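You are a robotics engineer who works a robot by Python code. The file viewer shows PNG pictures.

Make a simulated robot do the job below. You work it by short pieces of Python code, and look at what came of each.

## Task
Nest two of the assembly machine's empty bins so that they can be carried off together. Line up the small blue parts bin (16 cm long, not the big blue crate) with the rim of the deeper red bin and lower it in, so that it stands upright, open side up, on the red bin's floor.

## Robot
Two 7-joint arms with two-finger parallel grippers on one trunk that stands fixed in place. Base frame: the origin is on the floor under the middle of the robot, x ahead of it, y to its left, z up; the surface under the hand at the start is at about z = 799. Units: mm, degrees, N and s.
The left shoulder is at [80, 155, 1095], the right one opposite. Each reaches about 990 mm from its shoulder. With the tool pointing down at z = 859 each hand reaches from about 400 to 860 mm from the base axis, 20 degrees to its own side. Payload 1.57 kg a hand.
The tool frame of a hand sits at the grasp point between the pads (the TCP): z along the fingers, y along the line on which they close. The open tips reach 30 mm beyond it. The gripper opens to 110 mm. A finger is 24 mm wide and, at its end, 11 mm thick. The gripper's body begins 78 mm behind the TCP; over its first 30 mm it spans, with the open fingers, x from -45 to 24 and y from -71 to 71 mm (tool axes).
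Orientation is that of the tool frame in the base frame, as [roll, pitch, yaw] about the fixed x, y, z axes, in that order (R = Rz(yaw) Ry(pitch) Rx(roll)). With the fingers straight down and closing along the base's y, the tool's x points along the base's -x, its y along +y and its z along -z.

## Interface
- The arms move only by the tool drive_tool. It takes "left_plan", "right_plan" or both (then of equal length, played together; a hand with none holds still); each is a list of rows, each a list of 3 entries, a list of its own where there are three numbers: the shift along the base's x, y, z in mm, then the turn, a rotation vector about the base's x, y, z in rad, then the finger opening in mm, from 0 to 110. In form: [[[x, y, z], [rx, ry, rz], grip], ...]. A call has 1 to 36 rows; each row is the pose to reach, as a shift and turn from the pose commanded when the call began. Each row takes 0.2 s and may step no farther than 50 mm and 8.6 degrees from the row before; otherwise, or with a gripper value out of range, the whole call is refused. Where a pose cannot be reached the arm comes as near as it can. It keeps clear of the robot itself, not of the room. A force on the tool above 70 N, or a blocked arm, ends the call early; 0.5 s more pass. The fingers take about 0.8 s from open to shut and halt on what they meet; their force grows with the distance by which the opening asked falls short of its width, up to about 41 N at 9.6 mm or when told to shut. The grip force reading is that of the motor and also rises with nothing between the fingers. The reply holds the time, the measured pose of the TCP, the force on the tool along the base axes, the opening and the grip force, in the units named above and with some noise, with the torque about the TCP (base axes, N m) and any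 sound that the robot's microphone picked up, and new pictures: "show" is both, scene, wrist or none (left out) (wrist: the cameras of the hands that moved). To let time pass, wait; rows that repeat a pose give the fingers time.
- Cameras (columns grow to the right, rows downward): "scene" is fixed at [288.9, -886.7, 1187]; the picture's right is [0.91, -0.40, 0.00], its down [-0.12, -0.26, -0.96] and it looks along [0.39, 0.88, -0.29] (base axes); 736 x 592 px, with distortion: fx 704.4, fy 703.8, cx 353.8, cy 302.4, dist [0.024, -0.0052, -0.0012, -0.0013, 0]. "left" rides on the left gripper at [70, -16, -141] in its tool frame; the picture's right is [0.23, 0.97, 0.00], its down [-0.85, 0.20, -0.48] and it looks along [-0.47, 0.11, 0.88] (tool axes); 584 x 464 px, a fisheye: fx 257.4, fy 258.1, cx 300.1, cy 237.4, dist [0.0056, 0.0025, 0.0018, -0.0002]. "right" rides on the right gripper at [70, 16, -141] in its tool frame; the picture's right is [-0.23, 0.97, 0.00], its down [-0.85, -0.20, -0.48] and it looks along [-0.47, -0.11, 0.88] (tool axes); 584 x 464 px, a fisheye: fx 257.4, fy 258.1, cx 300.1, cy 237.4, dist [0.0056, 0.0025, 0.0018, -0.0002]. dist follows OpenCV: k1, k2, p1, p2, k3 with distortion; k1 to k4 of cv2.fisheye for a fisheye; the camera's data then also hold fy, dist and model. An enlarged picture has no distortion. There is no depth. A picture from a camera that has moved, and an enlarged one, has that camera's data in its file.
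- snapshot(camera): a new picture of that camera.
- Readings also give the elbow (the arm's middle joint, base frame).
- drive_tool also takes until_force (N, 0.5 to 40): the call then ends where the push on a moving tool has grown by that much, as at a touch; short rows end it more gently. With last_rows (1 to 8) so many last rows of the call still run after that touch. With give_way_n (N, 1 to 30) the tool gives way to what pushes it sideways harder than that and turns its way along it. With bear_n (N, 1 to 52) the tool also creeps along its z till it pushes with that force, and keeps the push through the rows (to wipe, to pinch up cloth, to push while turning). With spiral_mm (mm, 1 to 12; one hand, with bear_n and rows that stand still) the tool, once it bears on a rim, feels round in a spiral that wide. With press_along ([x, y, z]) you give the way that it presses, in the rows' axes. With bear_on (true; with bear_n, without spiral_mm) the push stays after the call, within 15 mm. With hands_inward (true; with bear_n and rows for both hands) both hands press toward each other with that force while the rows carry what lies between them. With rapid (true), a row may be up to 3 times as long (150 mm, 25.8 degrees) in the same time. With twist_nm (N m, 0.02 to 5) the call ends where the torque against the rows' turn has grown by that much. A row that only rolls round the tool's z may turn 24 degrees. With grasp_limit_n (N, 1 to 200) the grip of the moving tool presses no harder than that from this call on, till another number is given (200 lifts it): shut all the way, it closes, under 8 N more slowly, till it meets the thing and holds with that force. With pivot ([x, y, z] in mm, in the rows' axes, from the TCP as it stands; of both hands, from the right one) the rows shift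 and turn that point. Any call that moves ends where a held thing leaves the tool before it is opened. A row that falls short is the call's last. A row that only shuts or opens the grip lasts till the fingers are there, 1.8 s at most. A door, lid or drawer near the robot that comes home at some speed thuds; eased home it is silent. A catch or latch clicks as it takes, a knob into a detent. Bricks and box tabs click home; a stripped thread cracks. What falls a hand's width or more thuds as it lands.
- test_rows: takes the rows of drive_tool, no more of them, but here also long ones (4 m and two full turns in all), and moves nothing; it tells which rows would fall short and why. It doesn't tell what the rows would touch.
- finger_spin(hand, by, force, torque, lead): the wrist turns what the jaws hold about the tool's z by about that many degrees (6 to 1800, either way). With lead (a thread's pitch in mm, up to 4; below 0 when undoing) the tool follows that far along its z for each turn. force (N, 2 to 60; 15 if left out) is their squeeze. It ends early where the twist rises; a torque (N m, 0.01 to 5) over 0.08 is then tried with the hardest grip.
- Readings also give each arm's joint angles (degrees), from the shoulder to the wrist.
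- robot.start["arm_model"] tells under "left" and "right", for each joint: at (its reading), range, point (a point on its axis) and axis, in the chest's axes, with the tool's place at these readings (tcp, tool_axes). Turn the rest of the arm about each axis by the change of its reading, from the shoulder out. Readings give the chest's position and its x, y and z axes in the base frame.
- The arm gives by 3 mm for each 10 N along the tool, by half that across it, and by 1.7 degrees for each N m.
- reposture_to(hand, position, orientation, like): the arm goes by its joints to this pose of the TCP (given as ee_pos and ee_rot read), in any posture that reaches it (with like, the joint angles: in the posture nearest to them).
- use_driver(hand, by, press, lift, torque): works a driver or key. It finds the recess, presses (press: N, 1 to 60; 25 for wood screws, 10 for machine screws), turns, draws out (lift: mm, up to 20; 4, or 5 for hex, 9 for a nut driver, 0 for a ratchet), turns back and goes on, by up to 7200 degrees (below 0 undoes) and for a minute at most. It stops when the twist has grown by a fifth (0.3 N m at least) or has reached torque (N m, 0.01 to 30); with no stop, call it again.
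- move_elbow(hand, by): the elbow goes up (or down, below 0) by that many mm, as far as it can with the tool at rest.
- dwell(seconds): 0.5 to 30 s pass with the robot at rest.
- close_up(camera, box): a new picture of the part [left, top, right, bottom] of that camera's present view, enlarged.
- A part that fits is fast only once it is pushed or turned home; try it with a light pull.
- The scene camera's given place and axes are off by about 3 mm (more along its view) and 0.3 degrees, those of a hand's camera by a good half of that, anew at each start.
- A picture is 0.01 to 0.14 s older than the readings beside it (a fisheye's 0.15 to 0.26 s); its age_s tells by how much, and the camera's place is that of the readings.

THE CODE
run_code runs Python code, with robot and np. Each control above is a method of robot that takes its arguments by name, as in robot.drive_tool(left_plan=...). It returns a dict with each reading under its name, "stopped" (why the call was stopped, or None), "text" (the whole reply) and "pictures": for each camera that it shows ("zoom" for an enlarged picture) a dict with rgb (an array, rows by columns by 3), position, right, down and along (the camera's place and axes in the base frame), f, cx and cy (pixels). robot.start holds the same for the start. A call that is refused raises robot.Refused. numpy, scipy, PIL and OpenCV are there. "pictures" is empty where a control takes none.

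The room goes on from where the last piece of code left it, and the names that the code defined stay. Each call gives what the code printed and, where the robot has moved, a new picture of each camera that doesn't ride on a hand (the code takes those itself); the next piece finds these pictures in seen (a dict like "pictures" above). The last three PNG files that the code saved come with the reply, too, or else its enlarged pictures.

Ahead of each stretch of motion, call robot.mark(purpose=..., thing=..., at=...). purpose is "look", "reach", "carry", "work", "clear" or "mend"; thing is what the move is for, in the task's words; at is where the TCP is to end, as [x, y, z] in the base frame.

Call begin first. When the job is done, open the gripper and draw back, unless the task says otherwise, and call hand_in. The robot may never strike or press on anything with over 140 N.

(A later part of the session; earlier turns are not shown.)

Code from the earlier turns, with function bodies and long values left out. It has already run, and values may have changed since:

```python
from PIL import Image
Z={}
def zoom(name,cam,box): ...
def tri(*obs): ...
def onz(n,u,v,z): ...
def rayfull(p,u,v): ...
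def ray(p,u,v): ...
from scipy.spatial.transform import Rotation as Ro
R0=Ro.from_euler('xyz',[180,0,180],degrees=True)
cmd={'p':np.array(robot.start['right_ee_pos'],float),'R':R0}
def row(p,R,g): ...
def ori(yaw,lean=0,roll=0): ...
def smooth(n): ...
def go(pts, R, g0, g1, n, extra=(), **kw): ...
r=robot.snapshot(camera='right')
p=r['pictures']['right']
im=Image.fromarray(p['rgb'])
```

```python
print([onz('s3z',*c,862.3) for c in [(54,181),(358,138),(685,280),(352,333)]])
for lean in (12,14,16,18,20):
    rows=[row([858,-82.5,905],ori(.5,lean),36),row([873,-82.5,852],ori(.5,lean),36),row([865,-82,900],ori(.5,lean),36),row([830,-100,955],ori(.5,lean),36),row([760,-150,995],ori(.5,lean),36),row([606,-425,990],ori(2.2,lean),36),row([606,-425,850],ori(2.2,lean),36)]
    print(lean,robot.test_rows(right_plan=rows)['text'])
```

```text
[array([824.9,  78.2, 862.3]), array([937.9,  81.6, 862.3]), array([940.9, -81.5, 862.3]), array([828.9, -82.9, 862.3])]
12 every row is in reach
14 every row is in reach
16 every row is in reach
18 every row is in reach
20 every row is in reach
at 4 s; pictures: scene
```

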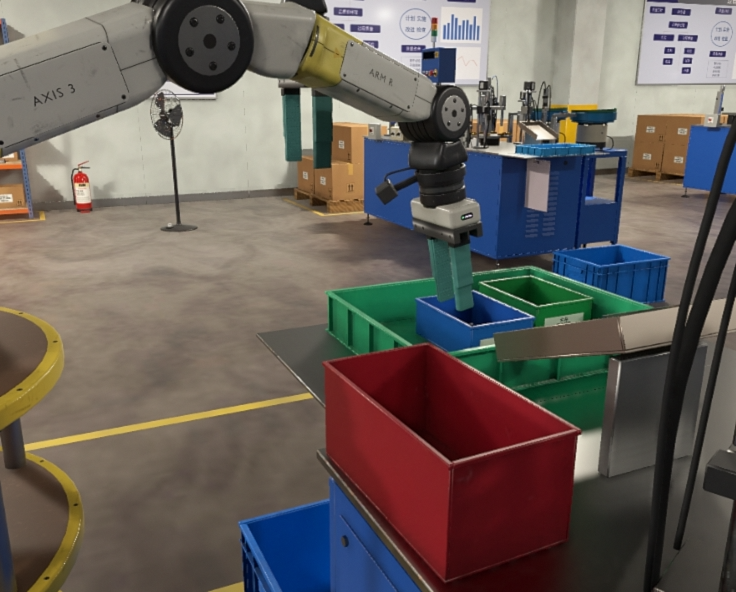

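```python
robot.mark(purpose='reach',thing='small blue parts bin',at=[880,-82,852])
r=go([[850,-75,918],[865,-82,907]],ori(.7,16),40,36,6)
zoom('r2z','right',[230,100,490,340])
zoom('s4z','scene',[405,275,545,365])
```

```text
time_s: 5.9
left_ee_pos: [654.4, 108.6, 1110.7]
left_ee_rot: [179.9, -0.1, -180.0]
left_ft_force: [0.3, 0.1, 0.2]
left_ft_torque: [-0.02, 0.05, 0.01]
left_width: 110.0
left_gripper_force: 0.0
left_joint angles: [-8.9, 30.5, 0.0, 76.7, -9.4, 74.2, 11.5]
left_elbow: [310.3, 168.1, 1417.6]
right_ee_pos: [863.7, -83.3, 908.0]
right_ee_rot: [-180.0, 16.0, -179.4]
right_ft_force: [0.1, 0.1, 1.0]
right_ft_torque: [-0.02, 0.0, -0.05]
right_width: 36.9
right_gripper_force: 0.0
right_joint angles: [-5.6, 67.0, 1.9, 42.7, -14.6, 55.7, 10.9]
right_elbow: [454.9, -135.8, 1215.7]
right joints allow a turn about the tool's z of: [180.0, -190.0]
chest position: [84.7, 0.7, 1095.6]
chest axes: [[1.0, 0.0, -0.0042], [0.0, 1.0, -0.0001], [0.0042, 0.0001, 1.0]] None
r2z (584, 584, 3) {'position': array([ 757.8,  -67.7, 1022.9]), 'right': array([0.2082, 0.976 , 0.0638]), 'down': array([ 0.6914, -0.193 ,  0.6962]), 'along': array([ 0.6919, -0.1009, -0.715 ]), 'f': 436.5, 'cx': 134.8, 'cy': 339.8, 'age_s': 0.243}
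s4z (589, 736, 3) {'position': array([ 288.9, -886.7, 1187. ]), 'right': array([ 0.9146, -0.4044,  0.    ]), 'down': array([-0.1167, -0.2639, -0.9575]), 'along': array([ 0.3872,  0.8757, -0.2886]), 'f': 3705.8, 'cx': -269.4, 'cy': 201.5, 'age_s': 0.066}
at 6 s; pictures: scene, r2z.png, s4z.png
```

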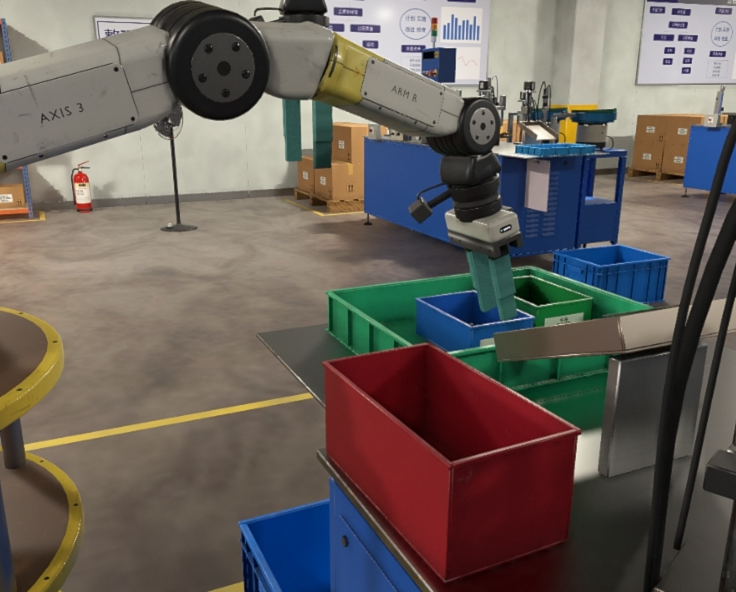

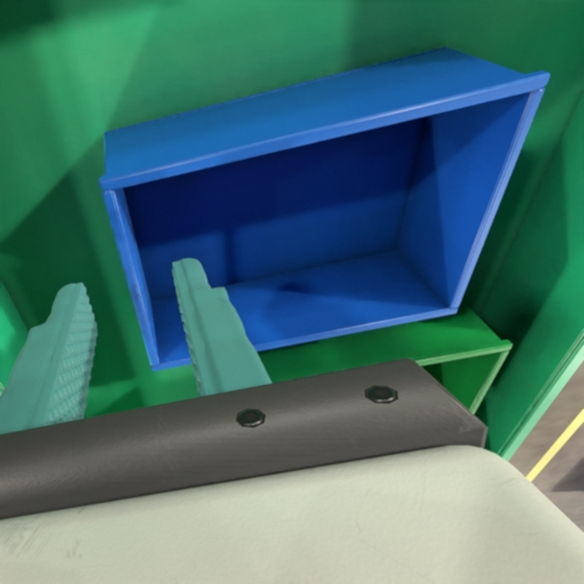

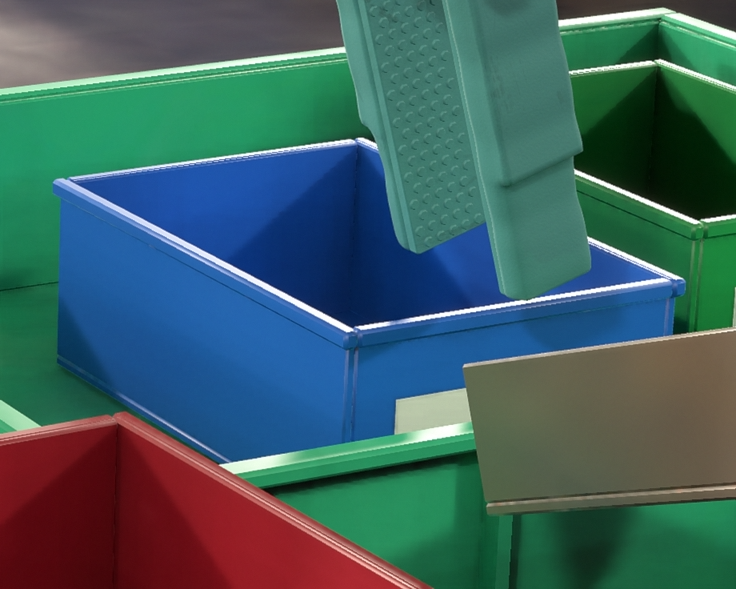

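```python
for c,s in zip([(549,74),(457,312),(153,369),(100,181)],[(54,181),(358,138),(685,280),(348,335)]):
    print(onz('r2z',*c,862.5),tri(('r2z',*c),('s4z',*s)))
print(onz('r2z',112,197,862.5),onz('r2z',154,360,862.5))
```

```text
[827.5  72.5 862.5] (array([825. ,  73.1, 863.4]), [2.5, 2.5])
[938.3  74.6 862.5] (array([931.8,  70.7, 866.6]), [1.3, 1.3])
[937.7 -85.3 862.5] (array([937.4, -85.4, 863.5]), [0.5, 0.5])
[827.6 -85.6 862.5] (array([826.8, -85.2, 863. ]), [0.7, 0.7])
[834.9 -82.7 862.5] [930.7 -83.5 862.5]
at 6 s; pictures: none, as the robot has not moved
```

```python
r=go([[881,-82,851]],ori(.5,16),36,24,6,extra=[0])
zoom('r3z','right',[230,40,540,340])
zoom('s5z','scene',[405,275,545,365])
```

```text
time_s: 8.7
left_ee_pos: [654.5, 108.8, 1110.7]
left_ee_rot: [179.9, -0.1, -180.0]
left_ft_force: [0.1, 0.0, -0.8]
left_ft_torque: [-0.01, -0.03, 0.01]
left_width: 110.0
left_gripper_force: 0.1
left_joint angles: [-8.9, 30.6, 0.0, 76.7, -9.4, 74.2, 11.5]
left_elbow: [310.3, 168.1, 1417.6]
right_ee_pos: [879.4, -82.1, 849.1]
right_ee_rot: [-180.0, 15.9, -179.4]
right_ft_force: [0.5, -0.8, -0.2]
right_ft_torque: [-0.01, -0.08, 0.03]
right_width: 2.5
right_gripper_force: 40.7
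right_joint angles: [-5.0, 75.9, 1.8, 33.3, -14.4, 56.1, 9.8]
right_elbow: [466.9, -130.1, 1159.8]
right joints allow a turn about the tool's z of: [170.0, -190.0]
chest position: [84.7, 0.8, 1095.6]
chest axes: [[1.0, 0.0, -0.0042], [0.0, 1.0, -0.0001], [0.0042, 0.0001, 1.0]] None
r3z (584, 584, 3) {'position': array([770.9, -65.8, 966.3]), 'right': array([0.2081, 0.9761, 0.0615]), 'down': array([ 0.6931, -0.1915,  0.695 ]), 'along': array([ 0.6902, -0.102 , -0.7165]), 'f': 211.6, 'cx': 130.1, 'cy': 453.6, 'age_s': 0.253}
s5z (589, 736, 3) {'position': array([ 288.9, -886.7, 1187. ]), 'right': array([ 0.9146, -0.4044,  0.    ]), 'down': array([-0.1167, -0.2639, -0.9575]), 'along': array([ 0.3872,  0.8757, -0.2886]), 'f': 3705.8, 'cx': -269.4, 'cy': 201.5, 'age_s': 0.076}
at 9 s; pictures: scene, r3z.png, s5z.png
```

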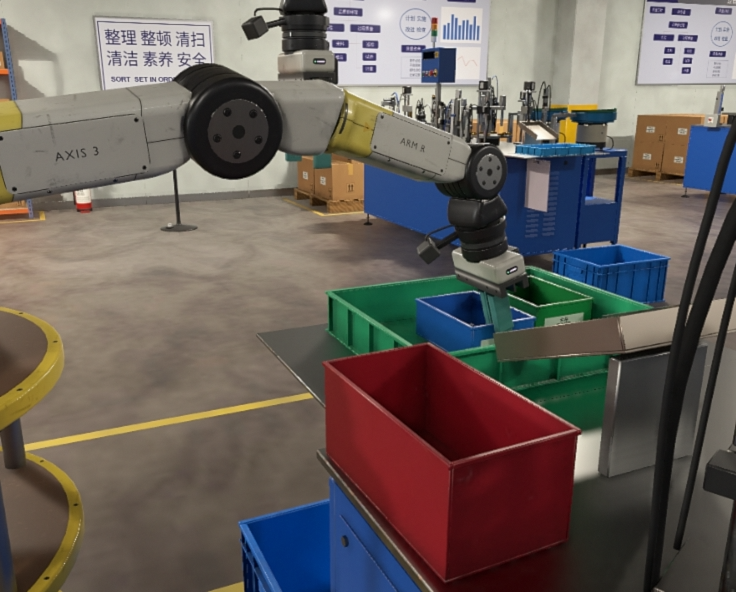

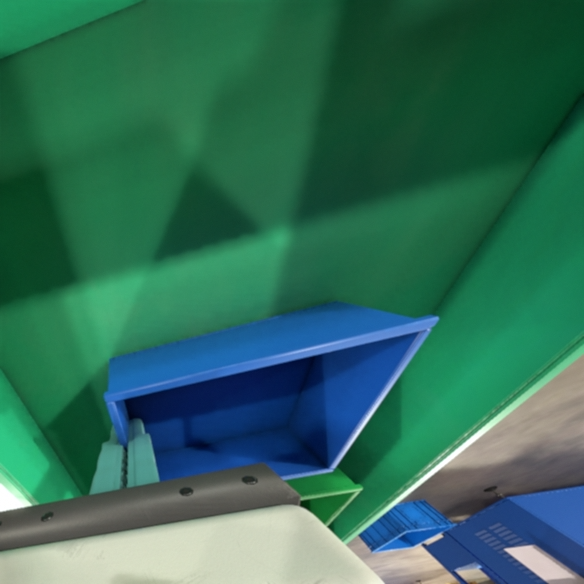

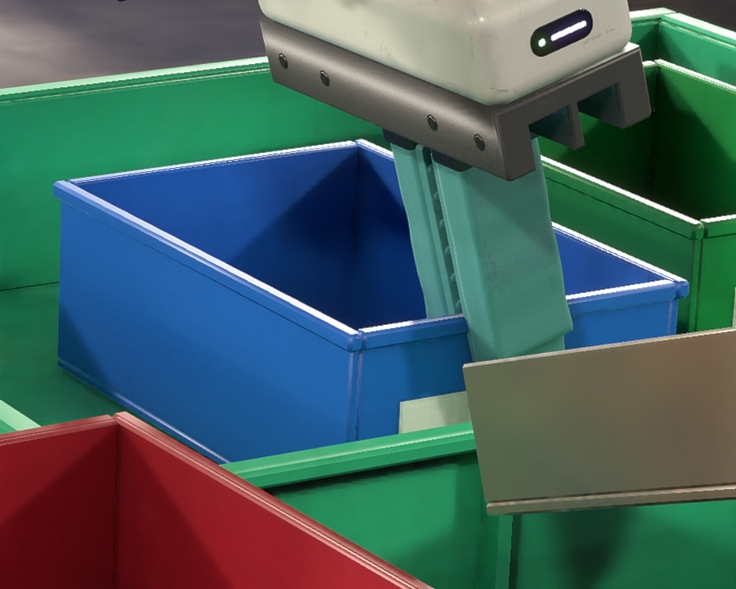

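```python
grasp=r
pts=[[872,-82,1000],[800,-90,1005],[615,-170,1000],[612,-419,985]]
print(go(pts,ori(2.2,16),0,0,22,test=True)['text'])
robot.mark(purpose='carry',thing='small blue parts bin',at=[612,-419,849])
r=go(pts,ori(2.2,16),0,0,22)
zoom('r4z','right',[200,110,520,340])
zoom('s6z','scene',[310,240,600,490])
p=robot.snapshot(camera='right')['pictures']['right'];Z['R4']=p
im=Image.fromarray(p['rgb']); im.resize((im.width*2,im.height*2),Image.LANCZOS).save('r4.png')
```

```text
[[ 881.  -82.  854.]
 [ 880.  -82.  862.]
 [ 879.  -82.  876.]
 [ 875.  -82.  895.]
 [ 869.  -84.  917.]
 [ 856.  -86.  942.]
 [ 835.  -93.  964.]
 [ 807. -105.  980.]
 [ 775. -122.  990.]
 [ 743. -143.  995.]
 [ 714. -169.  996.]
 [ 687. -198.  997.]
 [ 665. -230.  996.]
 [ 647. -262.  994.]
 [ 633. -294.  992.]
 [ 624. -324.  991.]
 [ 618. -352.  989.]
 [ 615. -375.  988.]
 [ 613. -394.  987.]
 [ 612. -408.  986.]
 [ 612. -416.  985.]
 [ 612. -419.  985.]]
every row is in reach
time_s: 14.1
left_ee_pos: [654.4, 107.4, 1111.2]
left_ee_rot: [179.8, -0.1, -180.0]
left_ft_force: [-0.2, 0.4, 0.1]
left_ft_torque: [-0.02, 0.01, 0.02]
left_width: 110.0
left_gripper_force: 0.0
left_joint angles: [-8.9, 30.7, 0.0, 76.5, -9.4, 74.3, 11.5]
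left_elbow: [313.3, 170.9, 1414.5]
right_ee_pos: [611.4, -418.3, 985.8]
right_ee_rot: [-179.8, 16.1, -177.7]
right_ft_force: [0.4, -0.5, -0.5]
right_ft_torque: [-0.05, -0.02, -0.02]
right_width: 2.5
right_gripper_force: 41.0
right_joint angles: [33.6, 26.9, 8.0, 98.0, -6.3, 37.0, -26.2]
right_elbow: [257.7, -318.5, 1406.8]
right joints allow a turn about the tool's z of: [250.0, -190.0]
chest position: [84.5, -0.9, 1094.7]
chest axes: [[1.0, 0.0, -0.0035], [0.0, 1.0, 0.0008], [0.0035, -0.0008, 1.0]] None
r4z (584, 584, 3) {'position': array([ 503.7, -404. , 1100.9]), 'right': array([0.1799, 0.9818, 0.0598]), 'down': array([ 0.696 , -0.17  ,  0.6976]), 'along': array([ 0.6952, -0.0839, -0.714 ]), 'f': 337.1, 'cx': 150.8, 'cy': 320.6, 'age_s': 0.225}
s6z (589, 736, 3) {'position': array([ 288.9, -886.7, 1187. ]), 'right': array([ 0.9146, -0.4044,  0.    ]), 'down': array([-0.1167, -0.2639, -0.9575]), 'along': array([ 0.3872,  0.8757, -0.2886]), 'f': 1659.4, 'cx': 129.9, 'cy': 146.8, 'age_s': 0.048}
at 14 s; pictures: scene, r4z.png, s6z.png, r4.png
```

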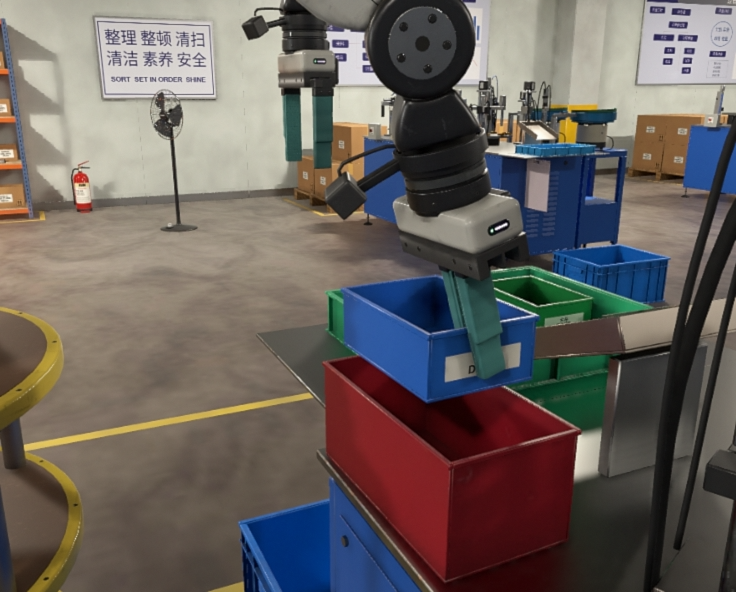

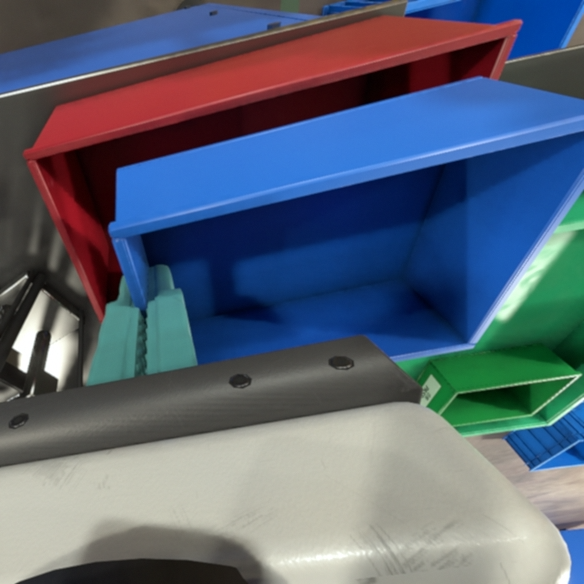

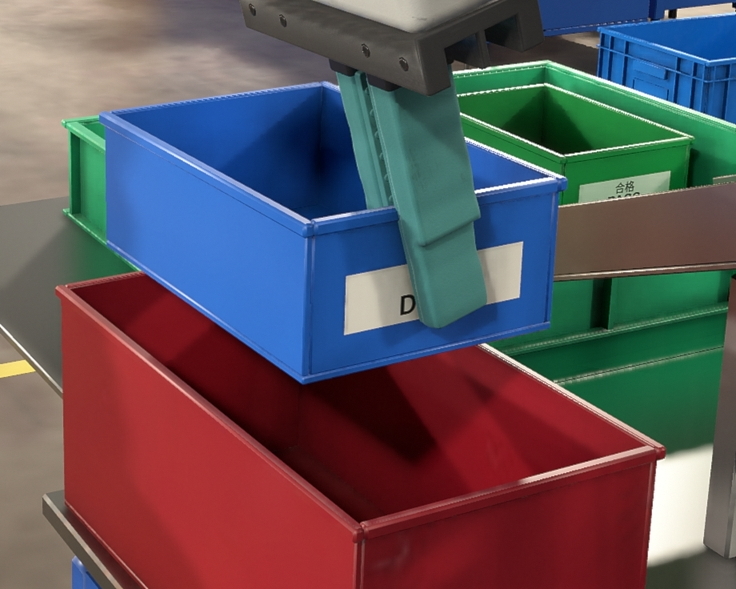

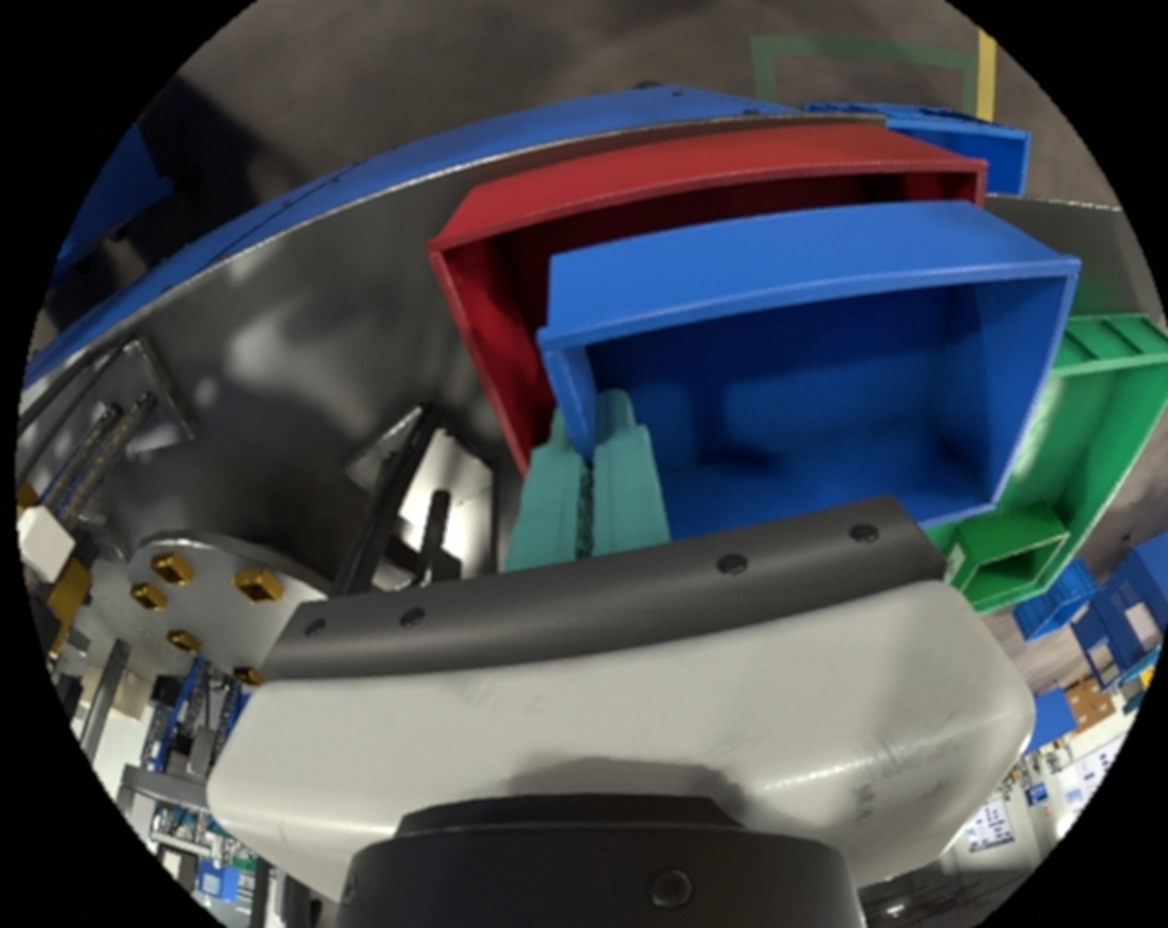

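```python
print('blue -x-y',tri(('s6z',308,224),('r4z',109,226)))
print('blue -x+y',tri(('s6z',100,114),('R4',539.2,129.7)))
print('blue +x+y',tri(('s6z',326,82),('r4z',475,346)))
print('blue bot -x-y',tri(('s6z',305,383),('r4z',117,169)))
print('blue bot -x+y',tri(('s6z',107,247),('r4z',480,77)))
print('red -x-y',tri(('s6z',358,527),('r4z',24,153)))
print('red -x+y',tri(('s6z',56,287),('r4z',522,21)))
print('scene blue',[onz('s6z',*c,999) for c in [(100,114),(326,82),(566,179),(308,224)]])
print('scene red',[onz('s6z',*c,909.5) for c in [(56,287),(665,448),(358,527)]],onz('sr',307,29,909.5))
print('hand blue',onz('r4z',109,226,999),onz('R4',539.2,129.7,999),onz('r4z',475,346,999))
print('hand red',onz('r4z',24,153,909.5),onz('r4z',522,21,909.5))
zoom('l5z','left',[10,50,160,170])
```

```text
blue -x-y (array([ 559.1, -422.3,  997.8]), [1.6, 1.6])
blue -x+y (array([ 550.7, -266. ,  998.3]), [1.0, 1.0])
blue +x+y (array([ 662.7, -258.5,  997.9]), [1.1, 1.1])
blue bot -x-y (array([ 561.7, -420.9,  938.1]), [0.7, 0.7])
blue bot -x+y (array([ 554.9, -262.5,  936.9]), [0.9, 0.9])
red -x-y (array([ 554.6, -470. ,  908.2]), [0.9, 0.9])
red -x+y (array([ 544.6, -227.9,  907.2]), [1.2, 1.2])
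scene blue [array([ 549. , -267.5,  999. ]), array([ 663. , -259.4,  999. ]), array([ 671.6, -418.9,  999. ]), array([ 559.7, -423.9,  999. ])]
scene red [array([ 541.7, -232.3,  909.5]), array([ 685.6, -468.2,  909.5]), array([ 554.5, -471.7,  909.5])] [ 674.  -226.   909.5]
hand blue [ 556.8 -421.5  999. ] [ 551.1 -267.6  999. ] [ 659. -261.  999.]
hand red [ 553.4 -469.1  909.5] [ 545.2 -230.7  909.5]
l5z (584, 584, 3) {'position': array([ 583.9,   90.3, 1253.2]), 'right': array([-0.2261,  0.9741,  0.0022]), 'down': array([0.8568, 0.1978, 0.4762]), 'along': array([ 0.4634,  0.1096, -0.8793]), 'f': 316.1, 'cx': 677.9, 'cy': 677.9, 'age_s': 0.206}
at 14 s; pictures: l5z.png
```

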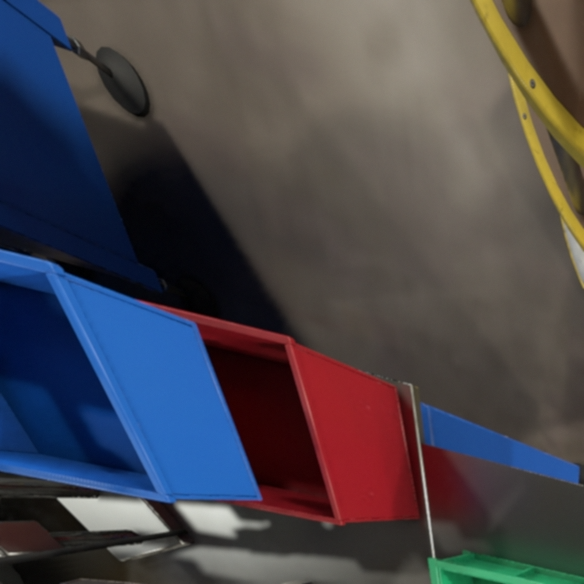

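```python
a,b=onz('l5z',194,322,937.5),onz('l5z',262,500,937.5)
c,d=onz('l5z',290,339,909),onz('l5z',340,524,909)
print(a,b,(a+b)/2,c,d,(c+d)/2)
```

```text
[ 549.4 -266.7  937.5] [ 660.4 -262.   937.5] [ 604.9  -264.35  937.5 ] [ 540.  -230.5  909. ] [ 672.9 -227.5  909. ] [ 606.45 -229.    909.  ]
at 14 s; pictures: none, as the robot has not moved
```

```python
robot.mark(purpose='carry',thing='small blue parts bin',at=[614.5,-419,848])
Rp=ori(1.8,16)
rows=[]
zs=[980,970,958,940,920,900,880,866,858,854,851.5,849.5,848,847,846]
for i,z in enumerate(zs):
    s=min(1,(i+1)/2)
    rows.append(row([612+2.5*s,-419,z],ori(2.2-.4*s,16),0))
r=robot.drive_tool(right_plan=rows,until_force=4)
print(r['text'],r['stopped'])
zoom('r6z','right',[150,60,560,340])
zoom('s7z','scene',[300,330,610,590])
zoom('l7z','left',[10,50,160,170])
```

```text
time_s: 20.6
left_ee_pos: [654.4, 107.3, 1111.2]
left_ee_rot: [179.8, -0.1, -180.0]
left_ft_force: [0.2, -0.6, 0.7]
left_ft_torque: [-0.02, 0.0, 0.01]
left_width: 110.0
left_gripper_force: 0.1
left_joint angles: [-8.9, 30.7, 0.0, 76.5, -9.4, 74.3, 11.5]
left_elbow: [313.3, 170.9, 1414.5]
right_ee_pos: [613.6, -419.9, 851.0]
right_ee_rot: [179.9, 15.9, -178.3]
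right_ft_force: [0.5, -0.7, 0.1]
right_ft_torque: [-0.01, -0.04, 0.0]
right_width: 2.5
right_gripper_force: 41.2
right_joint angles: [33.7, 39.9, 5.7, 100.5, -8.0, 21.6, -26.0]
right_elbow: [317.8, -347.4, 1342.7]
right joints allow a turn about the tool's z of: [260.0, -190.0]
chest position: [84.6, -1.0, 1094.7]
chest axes: [[1.0, 0.0, -0.0036], [0.0, 1.0, 0.0008], [0.0036, -0.0008, 1.0]]
stopped in row 13 (right hand): the force on the tool changed by as much as was asked; the commanded pose now lies on the row's line, as far along as the tool got stopped in row 13 (right hand): the force on the tool changed by as much as was asked; the commanded pose now lies on the row's line, as far along as the tool got
r6z (584, 584, 3) {'position': array([ 507. , -405.2,  967.2]), 'right': array([0.1876, 0.9802, 0.0634]), 'down': array([ 0.696 , -0.1783,  0.6956]), 'along': array([ 0.693 , -0.0864, -0.7157]), 'f': 197.8, 'cx': 159.6, 'cy': 424.1, 'age_s': 0.247}
s7z (589, 736, 3) {'position': array([ 288.9, -886.7, 1187. ]), 'right': array([ 0.9146, -0.4044,  0.    ]), 'down': array([-0.1167, -0.2639, -0.9575]), 'along': array([ 0.3872,  0.8757, -0.2886]), 'f': 1598.1, 'cx': 138.8, 'cy': -62.7, 'age_s': 0.104}
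l7z (584, 584, 3) {'position': array([ 583.9,   90.2, 1253.2]), 'right': array([-0.2262,  0.9741,  0.0022]), 'down': array([0.8568, 0.1978, 0.4761]), 'along': array([ 0.4634,  0.1096, -0.8793]), 'f': 316.1, 'cx': 677.9, 'cy': 677.9, 'age_s': 0.195}
at 21 s; pictures: scene, r6z.png, s7z.png, l7z.png
```

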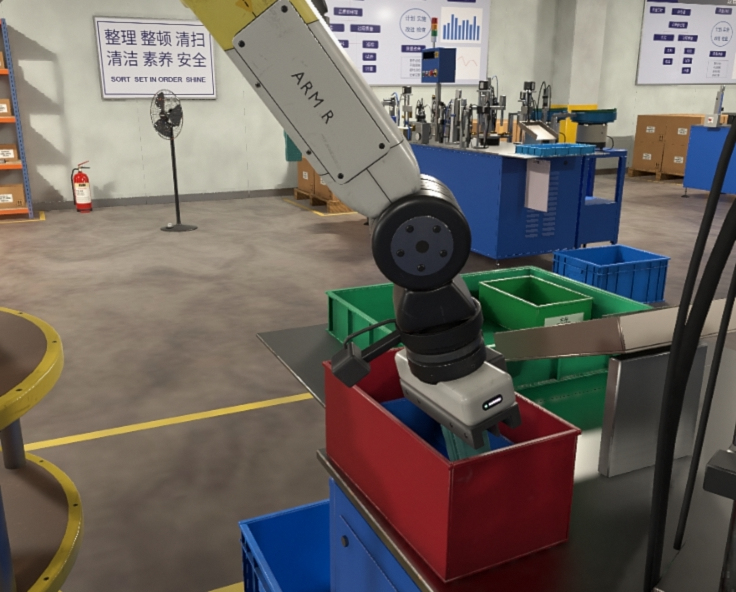

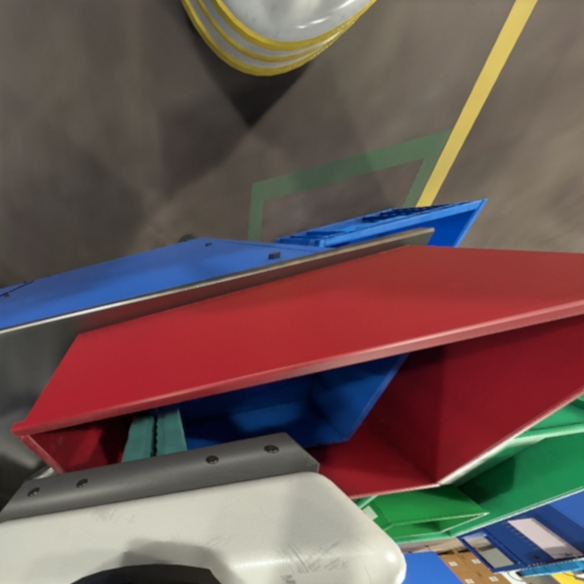

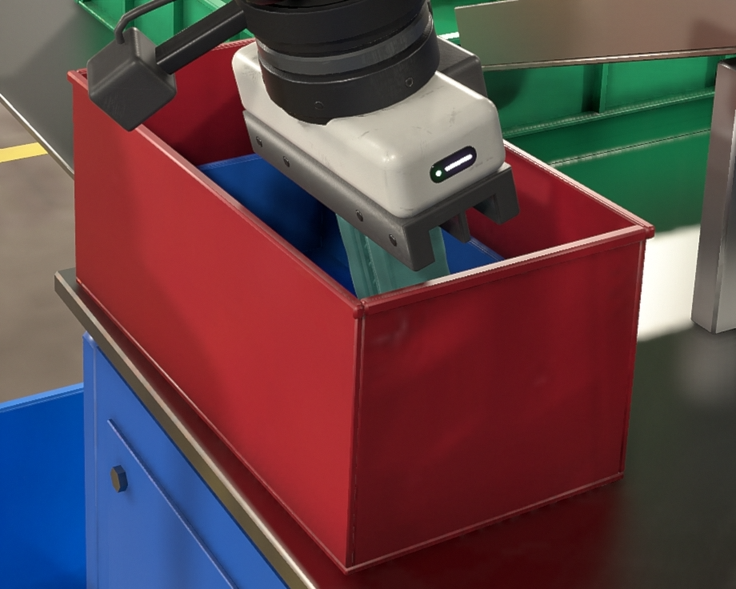

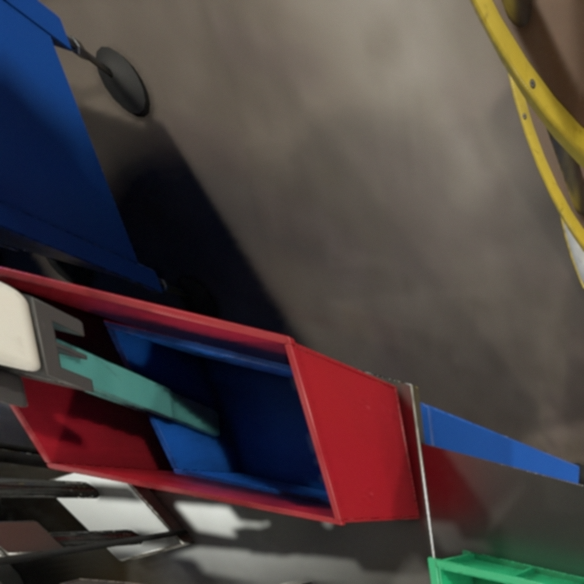

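```python
cmd['p']=np.array([614.5,-419,851.]);cmd['R']=Rp
robot.mark(purpose='clear',thing='small blue parts bin',at=[580,-419,1050])
rows=[[[0,0,0],[0,0,0],22]]+[[[-34.5*s,0,199*s],[0,0,0],22 if s<.6 else 22+(s-.6)/.4*48] for s in smooth(11)]
r=robot.drive_tool(right_plan=rows)
print(r['text'],r['stopped'])
zoom('r8z','right',[220,70,480,300])
zoom('s8z','scene',[300,330,610,590])
zoom('l8z','left',[10,50,160,170])
```

```text
time_s: 24.0
left_ee_pos: [654.4, 107.4, 1111.2]
left_ee_rot: [179.8, -0.1, -180.0]
left_ft_force: [-0.5, 0.8, 0.4]
left_ft_torque: [0.02, 0.0, 0.02]
left_width: 110.0
left_gripper_force: 0.0
left_joint angles: [-8.8, 30.8, 0.0, 76.5, -9.4, 74.3, 11.5]
left_elbow: [313.3, 170.9, 1414.5]
right_ee_pos: [577.6, -416.3, 1049.4]
right_ee_rot: [-179.9, 16.1, -178.3]
right_ft_force: [0.2, -0.8, 0.2]
right_ft_torque: [-0.03, -0.03, 0.01]
right_width: 70.6
right_gripper_force: 0.0
right_joint angles: [35.2, 18.4, 8.7, 100.1, -4.1, 43.4, -27.9]
right_elbow: [215.3, -300.9, 1435.1]
right joints allow a turn about the tool's z of: [250.0, -190.0]
chest position: [84.3, -0.9, 1094.7]
chest axes: [[1.0, 0.0, -0.0033], [0.0, 1.0, 0.0007], [0.0033, -0.0007, 1.0]] None
r8z (584, 584, 3) {'position': array([ 469.7, -403. , 1165.7]), 'right': array([0.1896, 0.98  , 0.0614]), 'down': array([ 0.6939, -0.178 ,  0.6978]), 'along': array([ 0.6948, -0.0897, -0.7137]), 'f': 419.4, 'cx': 157.9, 'cy': 427.2, 'age_s': 0.256}
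s8z (589, 736, 3) {'position': array([ 288.9, -886.7, 1187. ]), 'right': array([ 0.9146, -0.4044,  0.    ]), 'down': array([-0.1167, -0.2639, -0.9575]), 'along': array([ 0.3872,  0.8757, -0.2886]), 'f': 1598.1, 'cx': 138.8, 'cy': -62.7, 'age_s': 0.08}
l8z (584, 584, 3) {'position': array([ 583.9,   90.3, 1253.1]), 'right': array([-0.2261,  0.9741,  0.0021]), 'down': array([0.8568, 0.1978, 0.4761]), 'along': array([ 0.4634,  0.1095, -0.8793]), 'f': 316.1, 'cx': 677.9, 'cy': 677.9, 'age_s': 0.204}
at 24 s; pictures: scene, r8z.png, s8z.png, l8z.png
```

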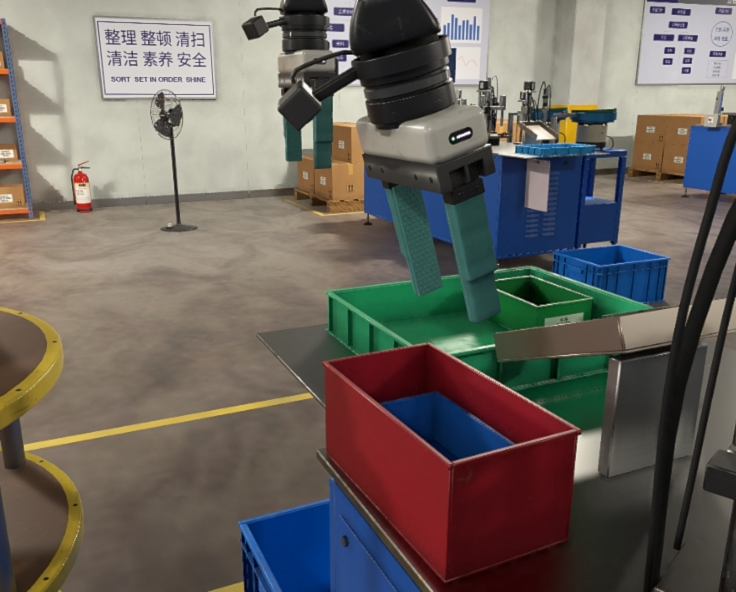

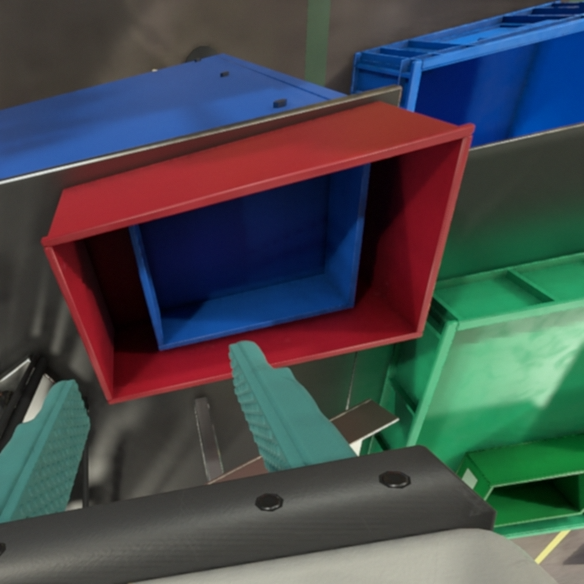

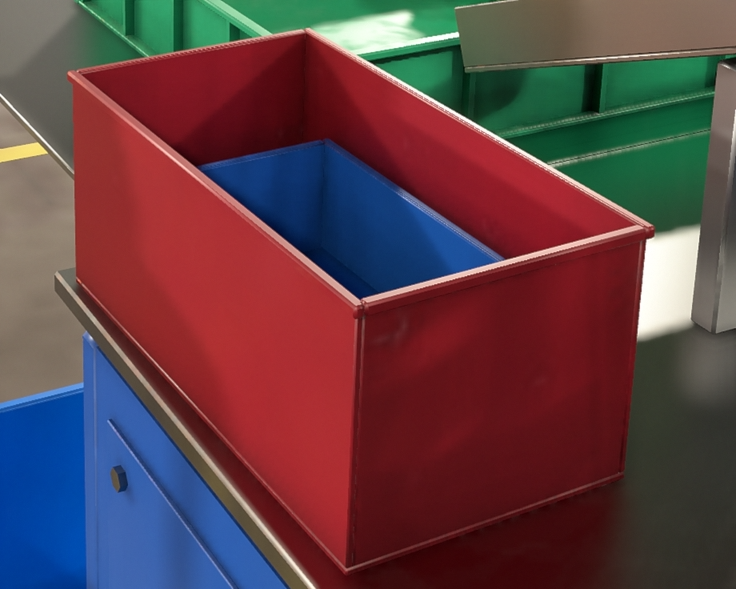

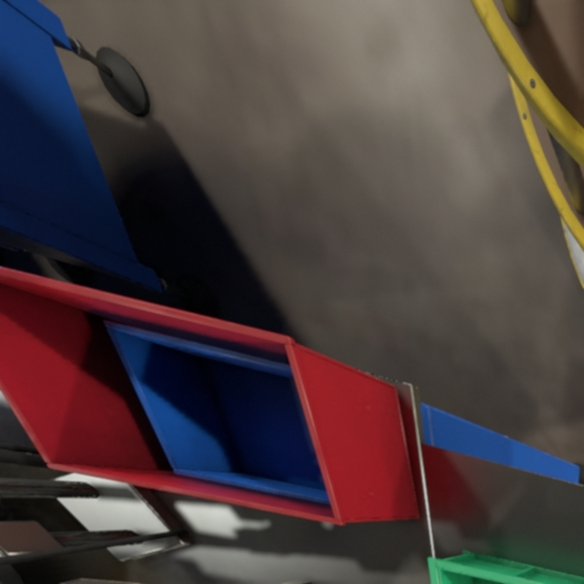

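```python
print(tri(('s8z',328,139),('r8z',354,307)),tri(('l8z',173,471),('r8z',160,350)),onz('l8z',104,321,863))
```

```text
(array([ 668.5, -260. ,  864.1]), [0.4, 0.4]) (array([ 670.3, -421.1,  866.4]), [1.1, 1.1]) [ 558.2 -426.6  863. ]
at 24 s; pictures: none, as the robot has not moved
```

Request:
hand_in()

```text
Handed in.
```

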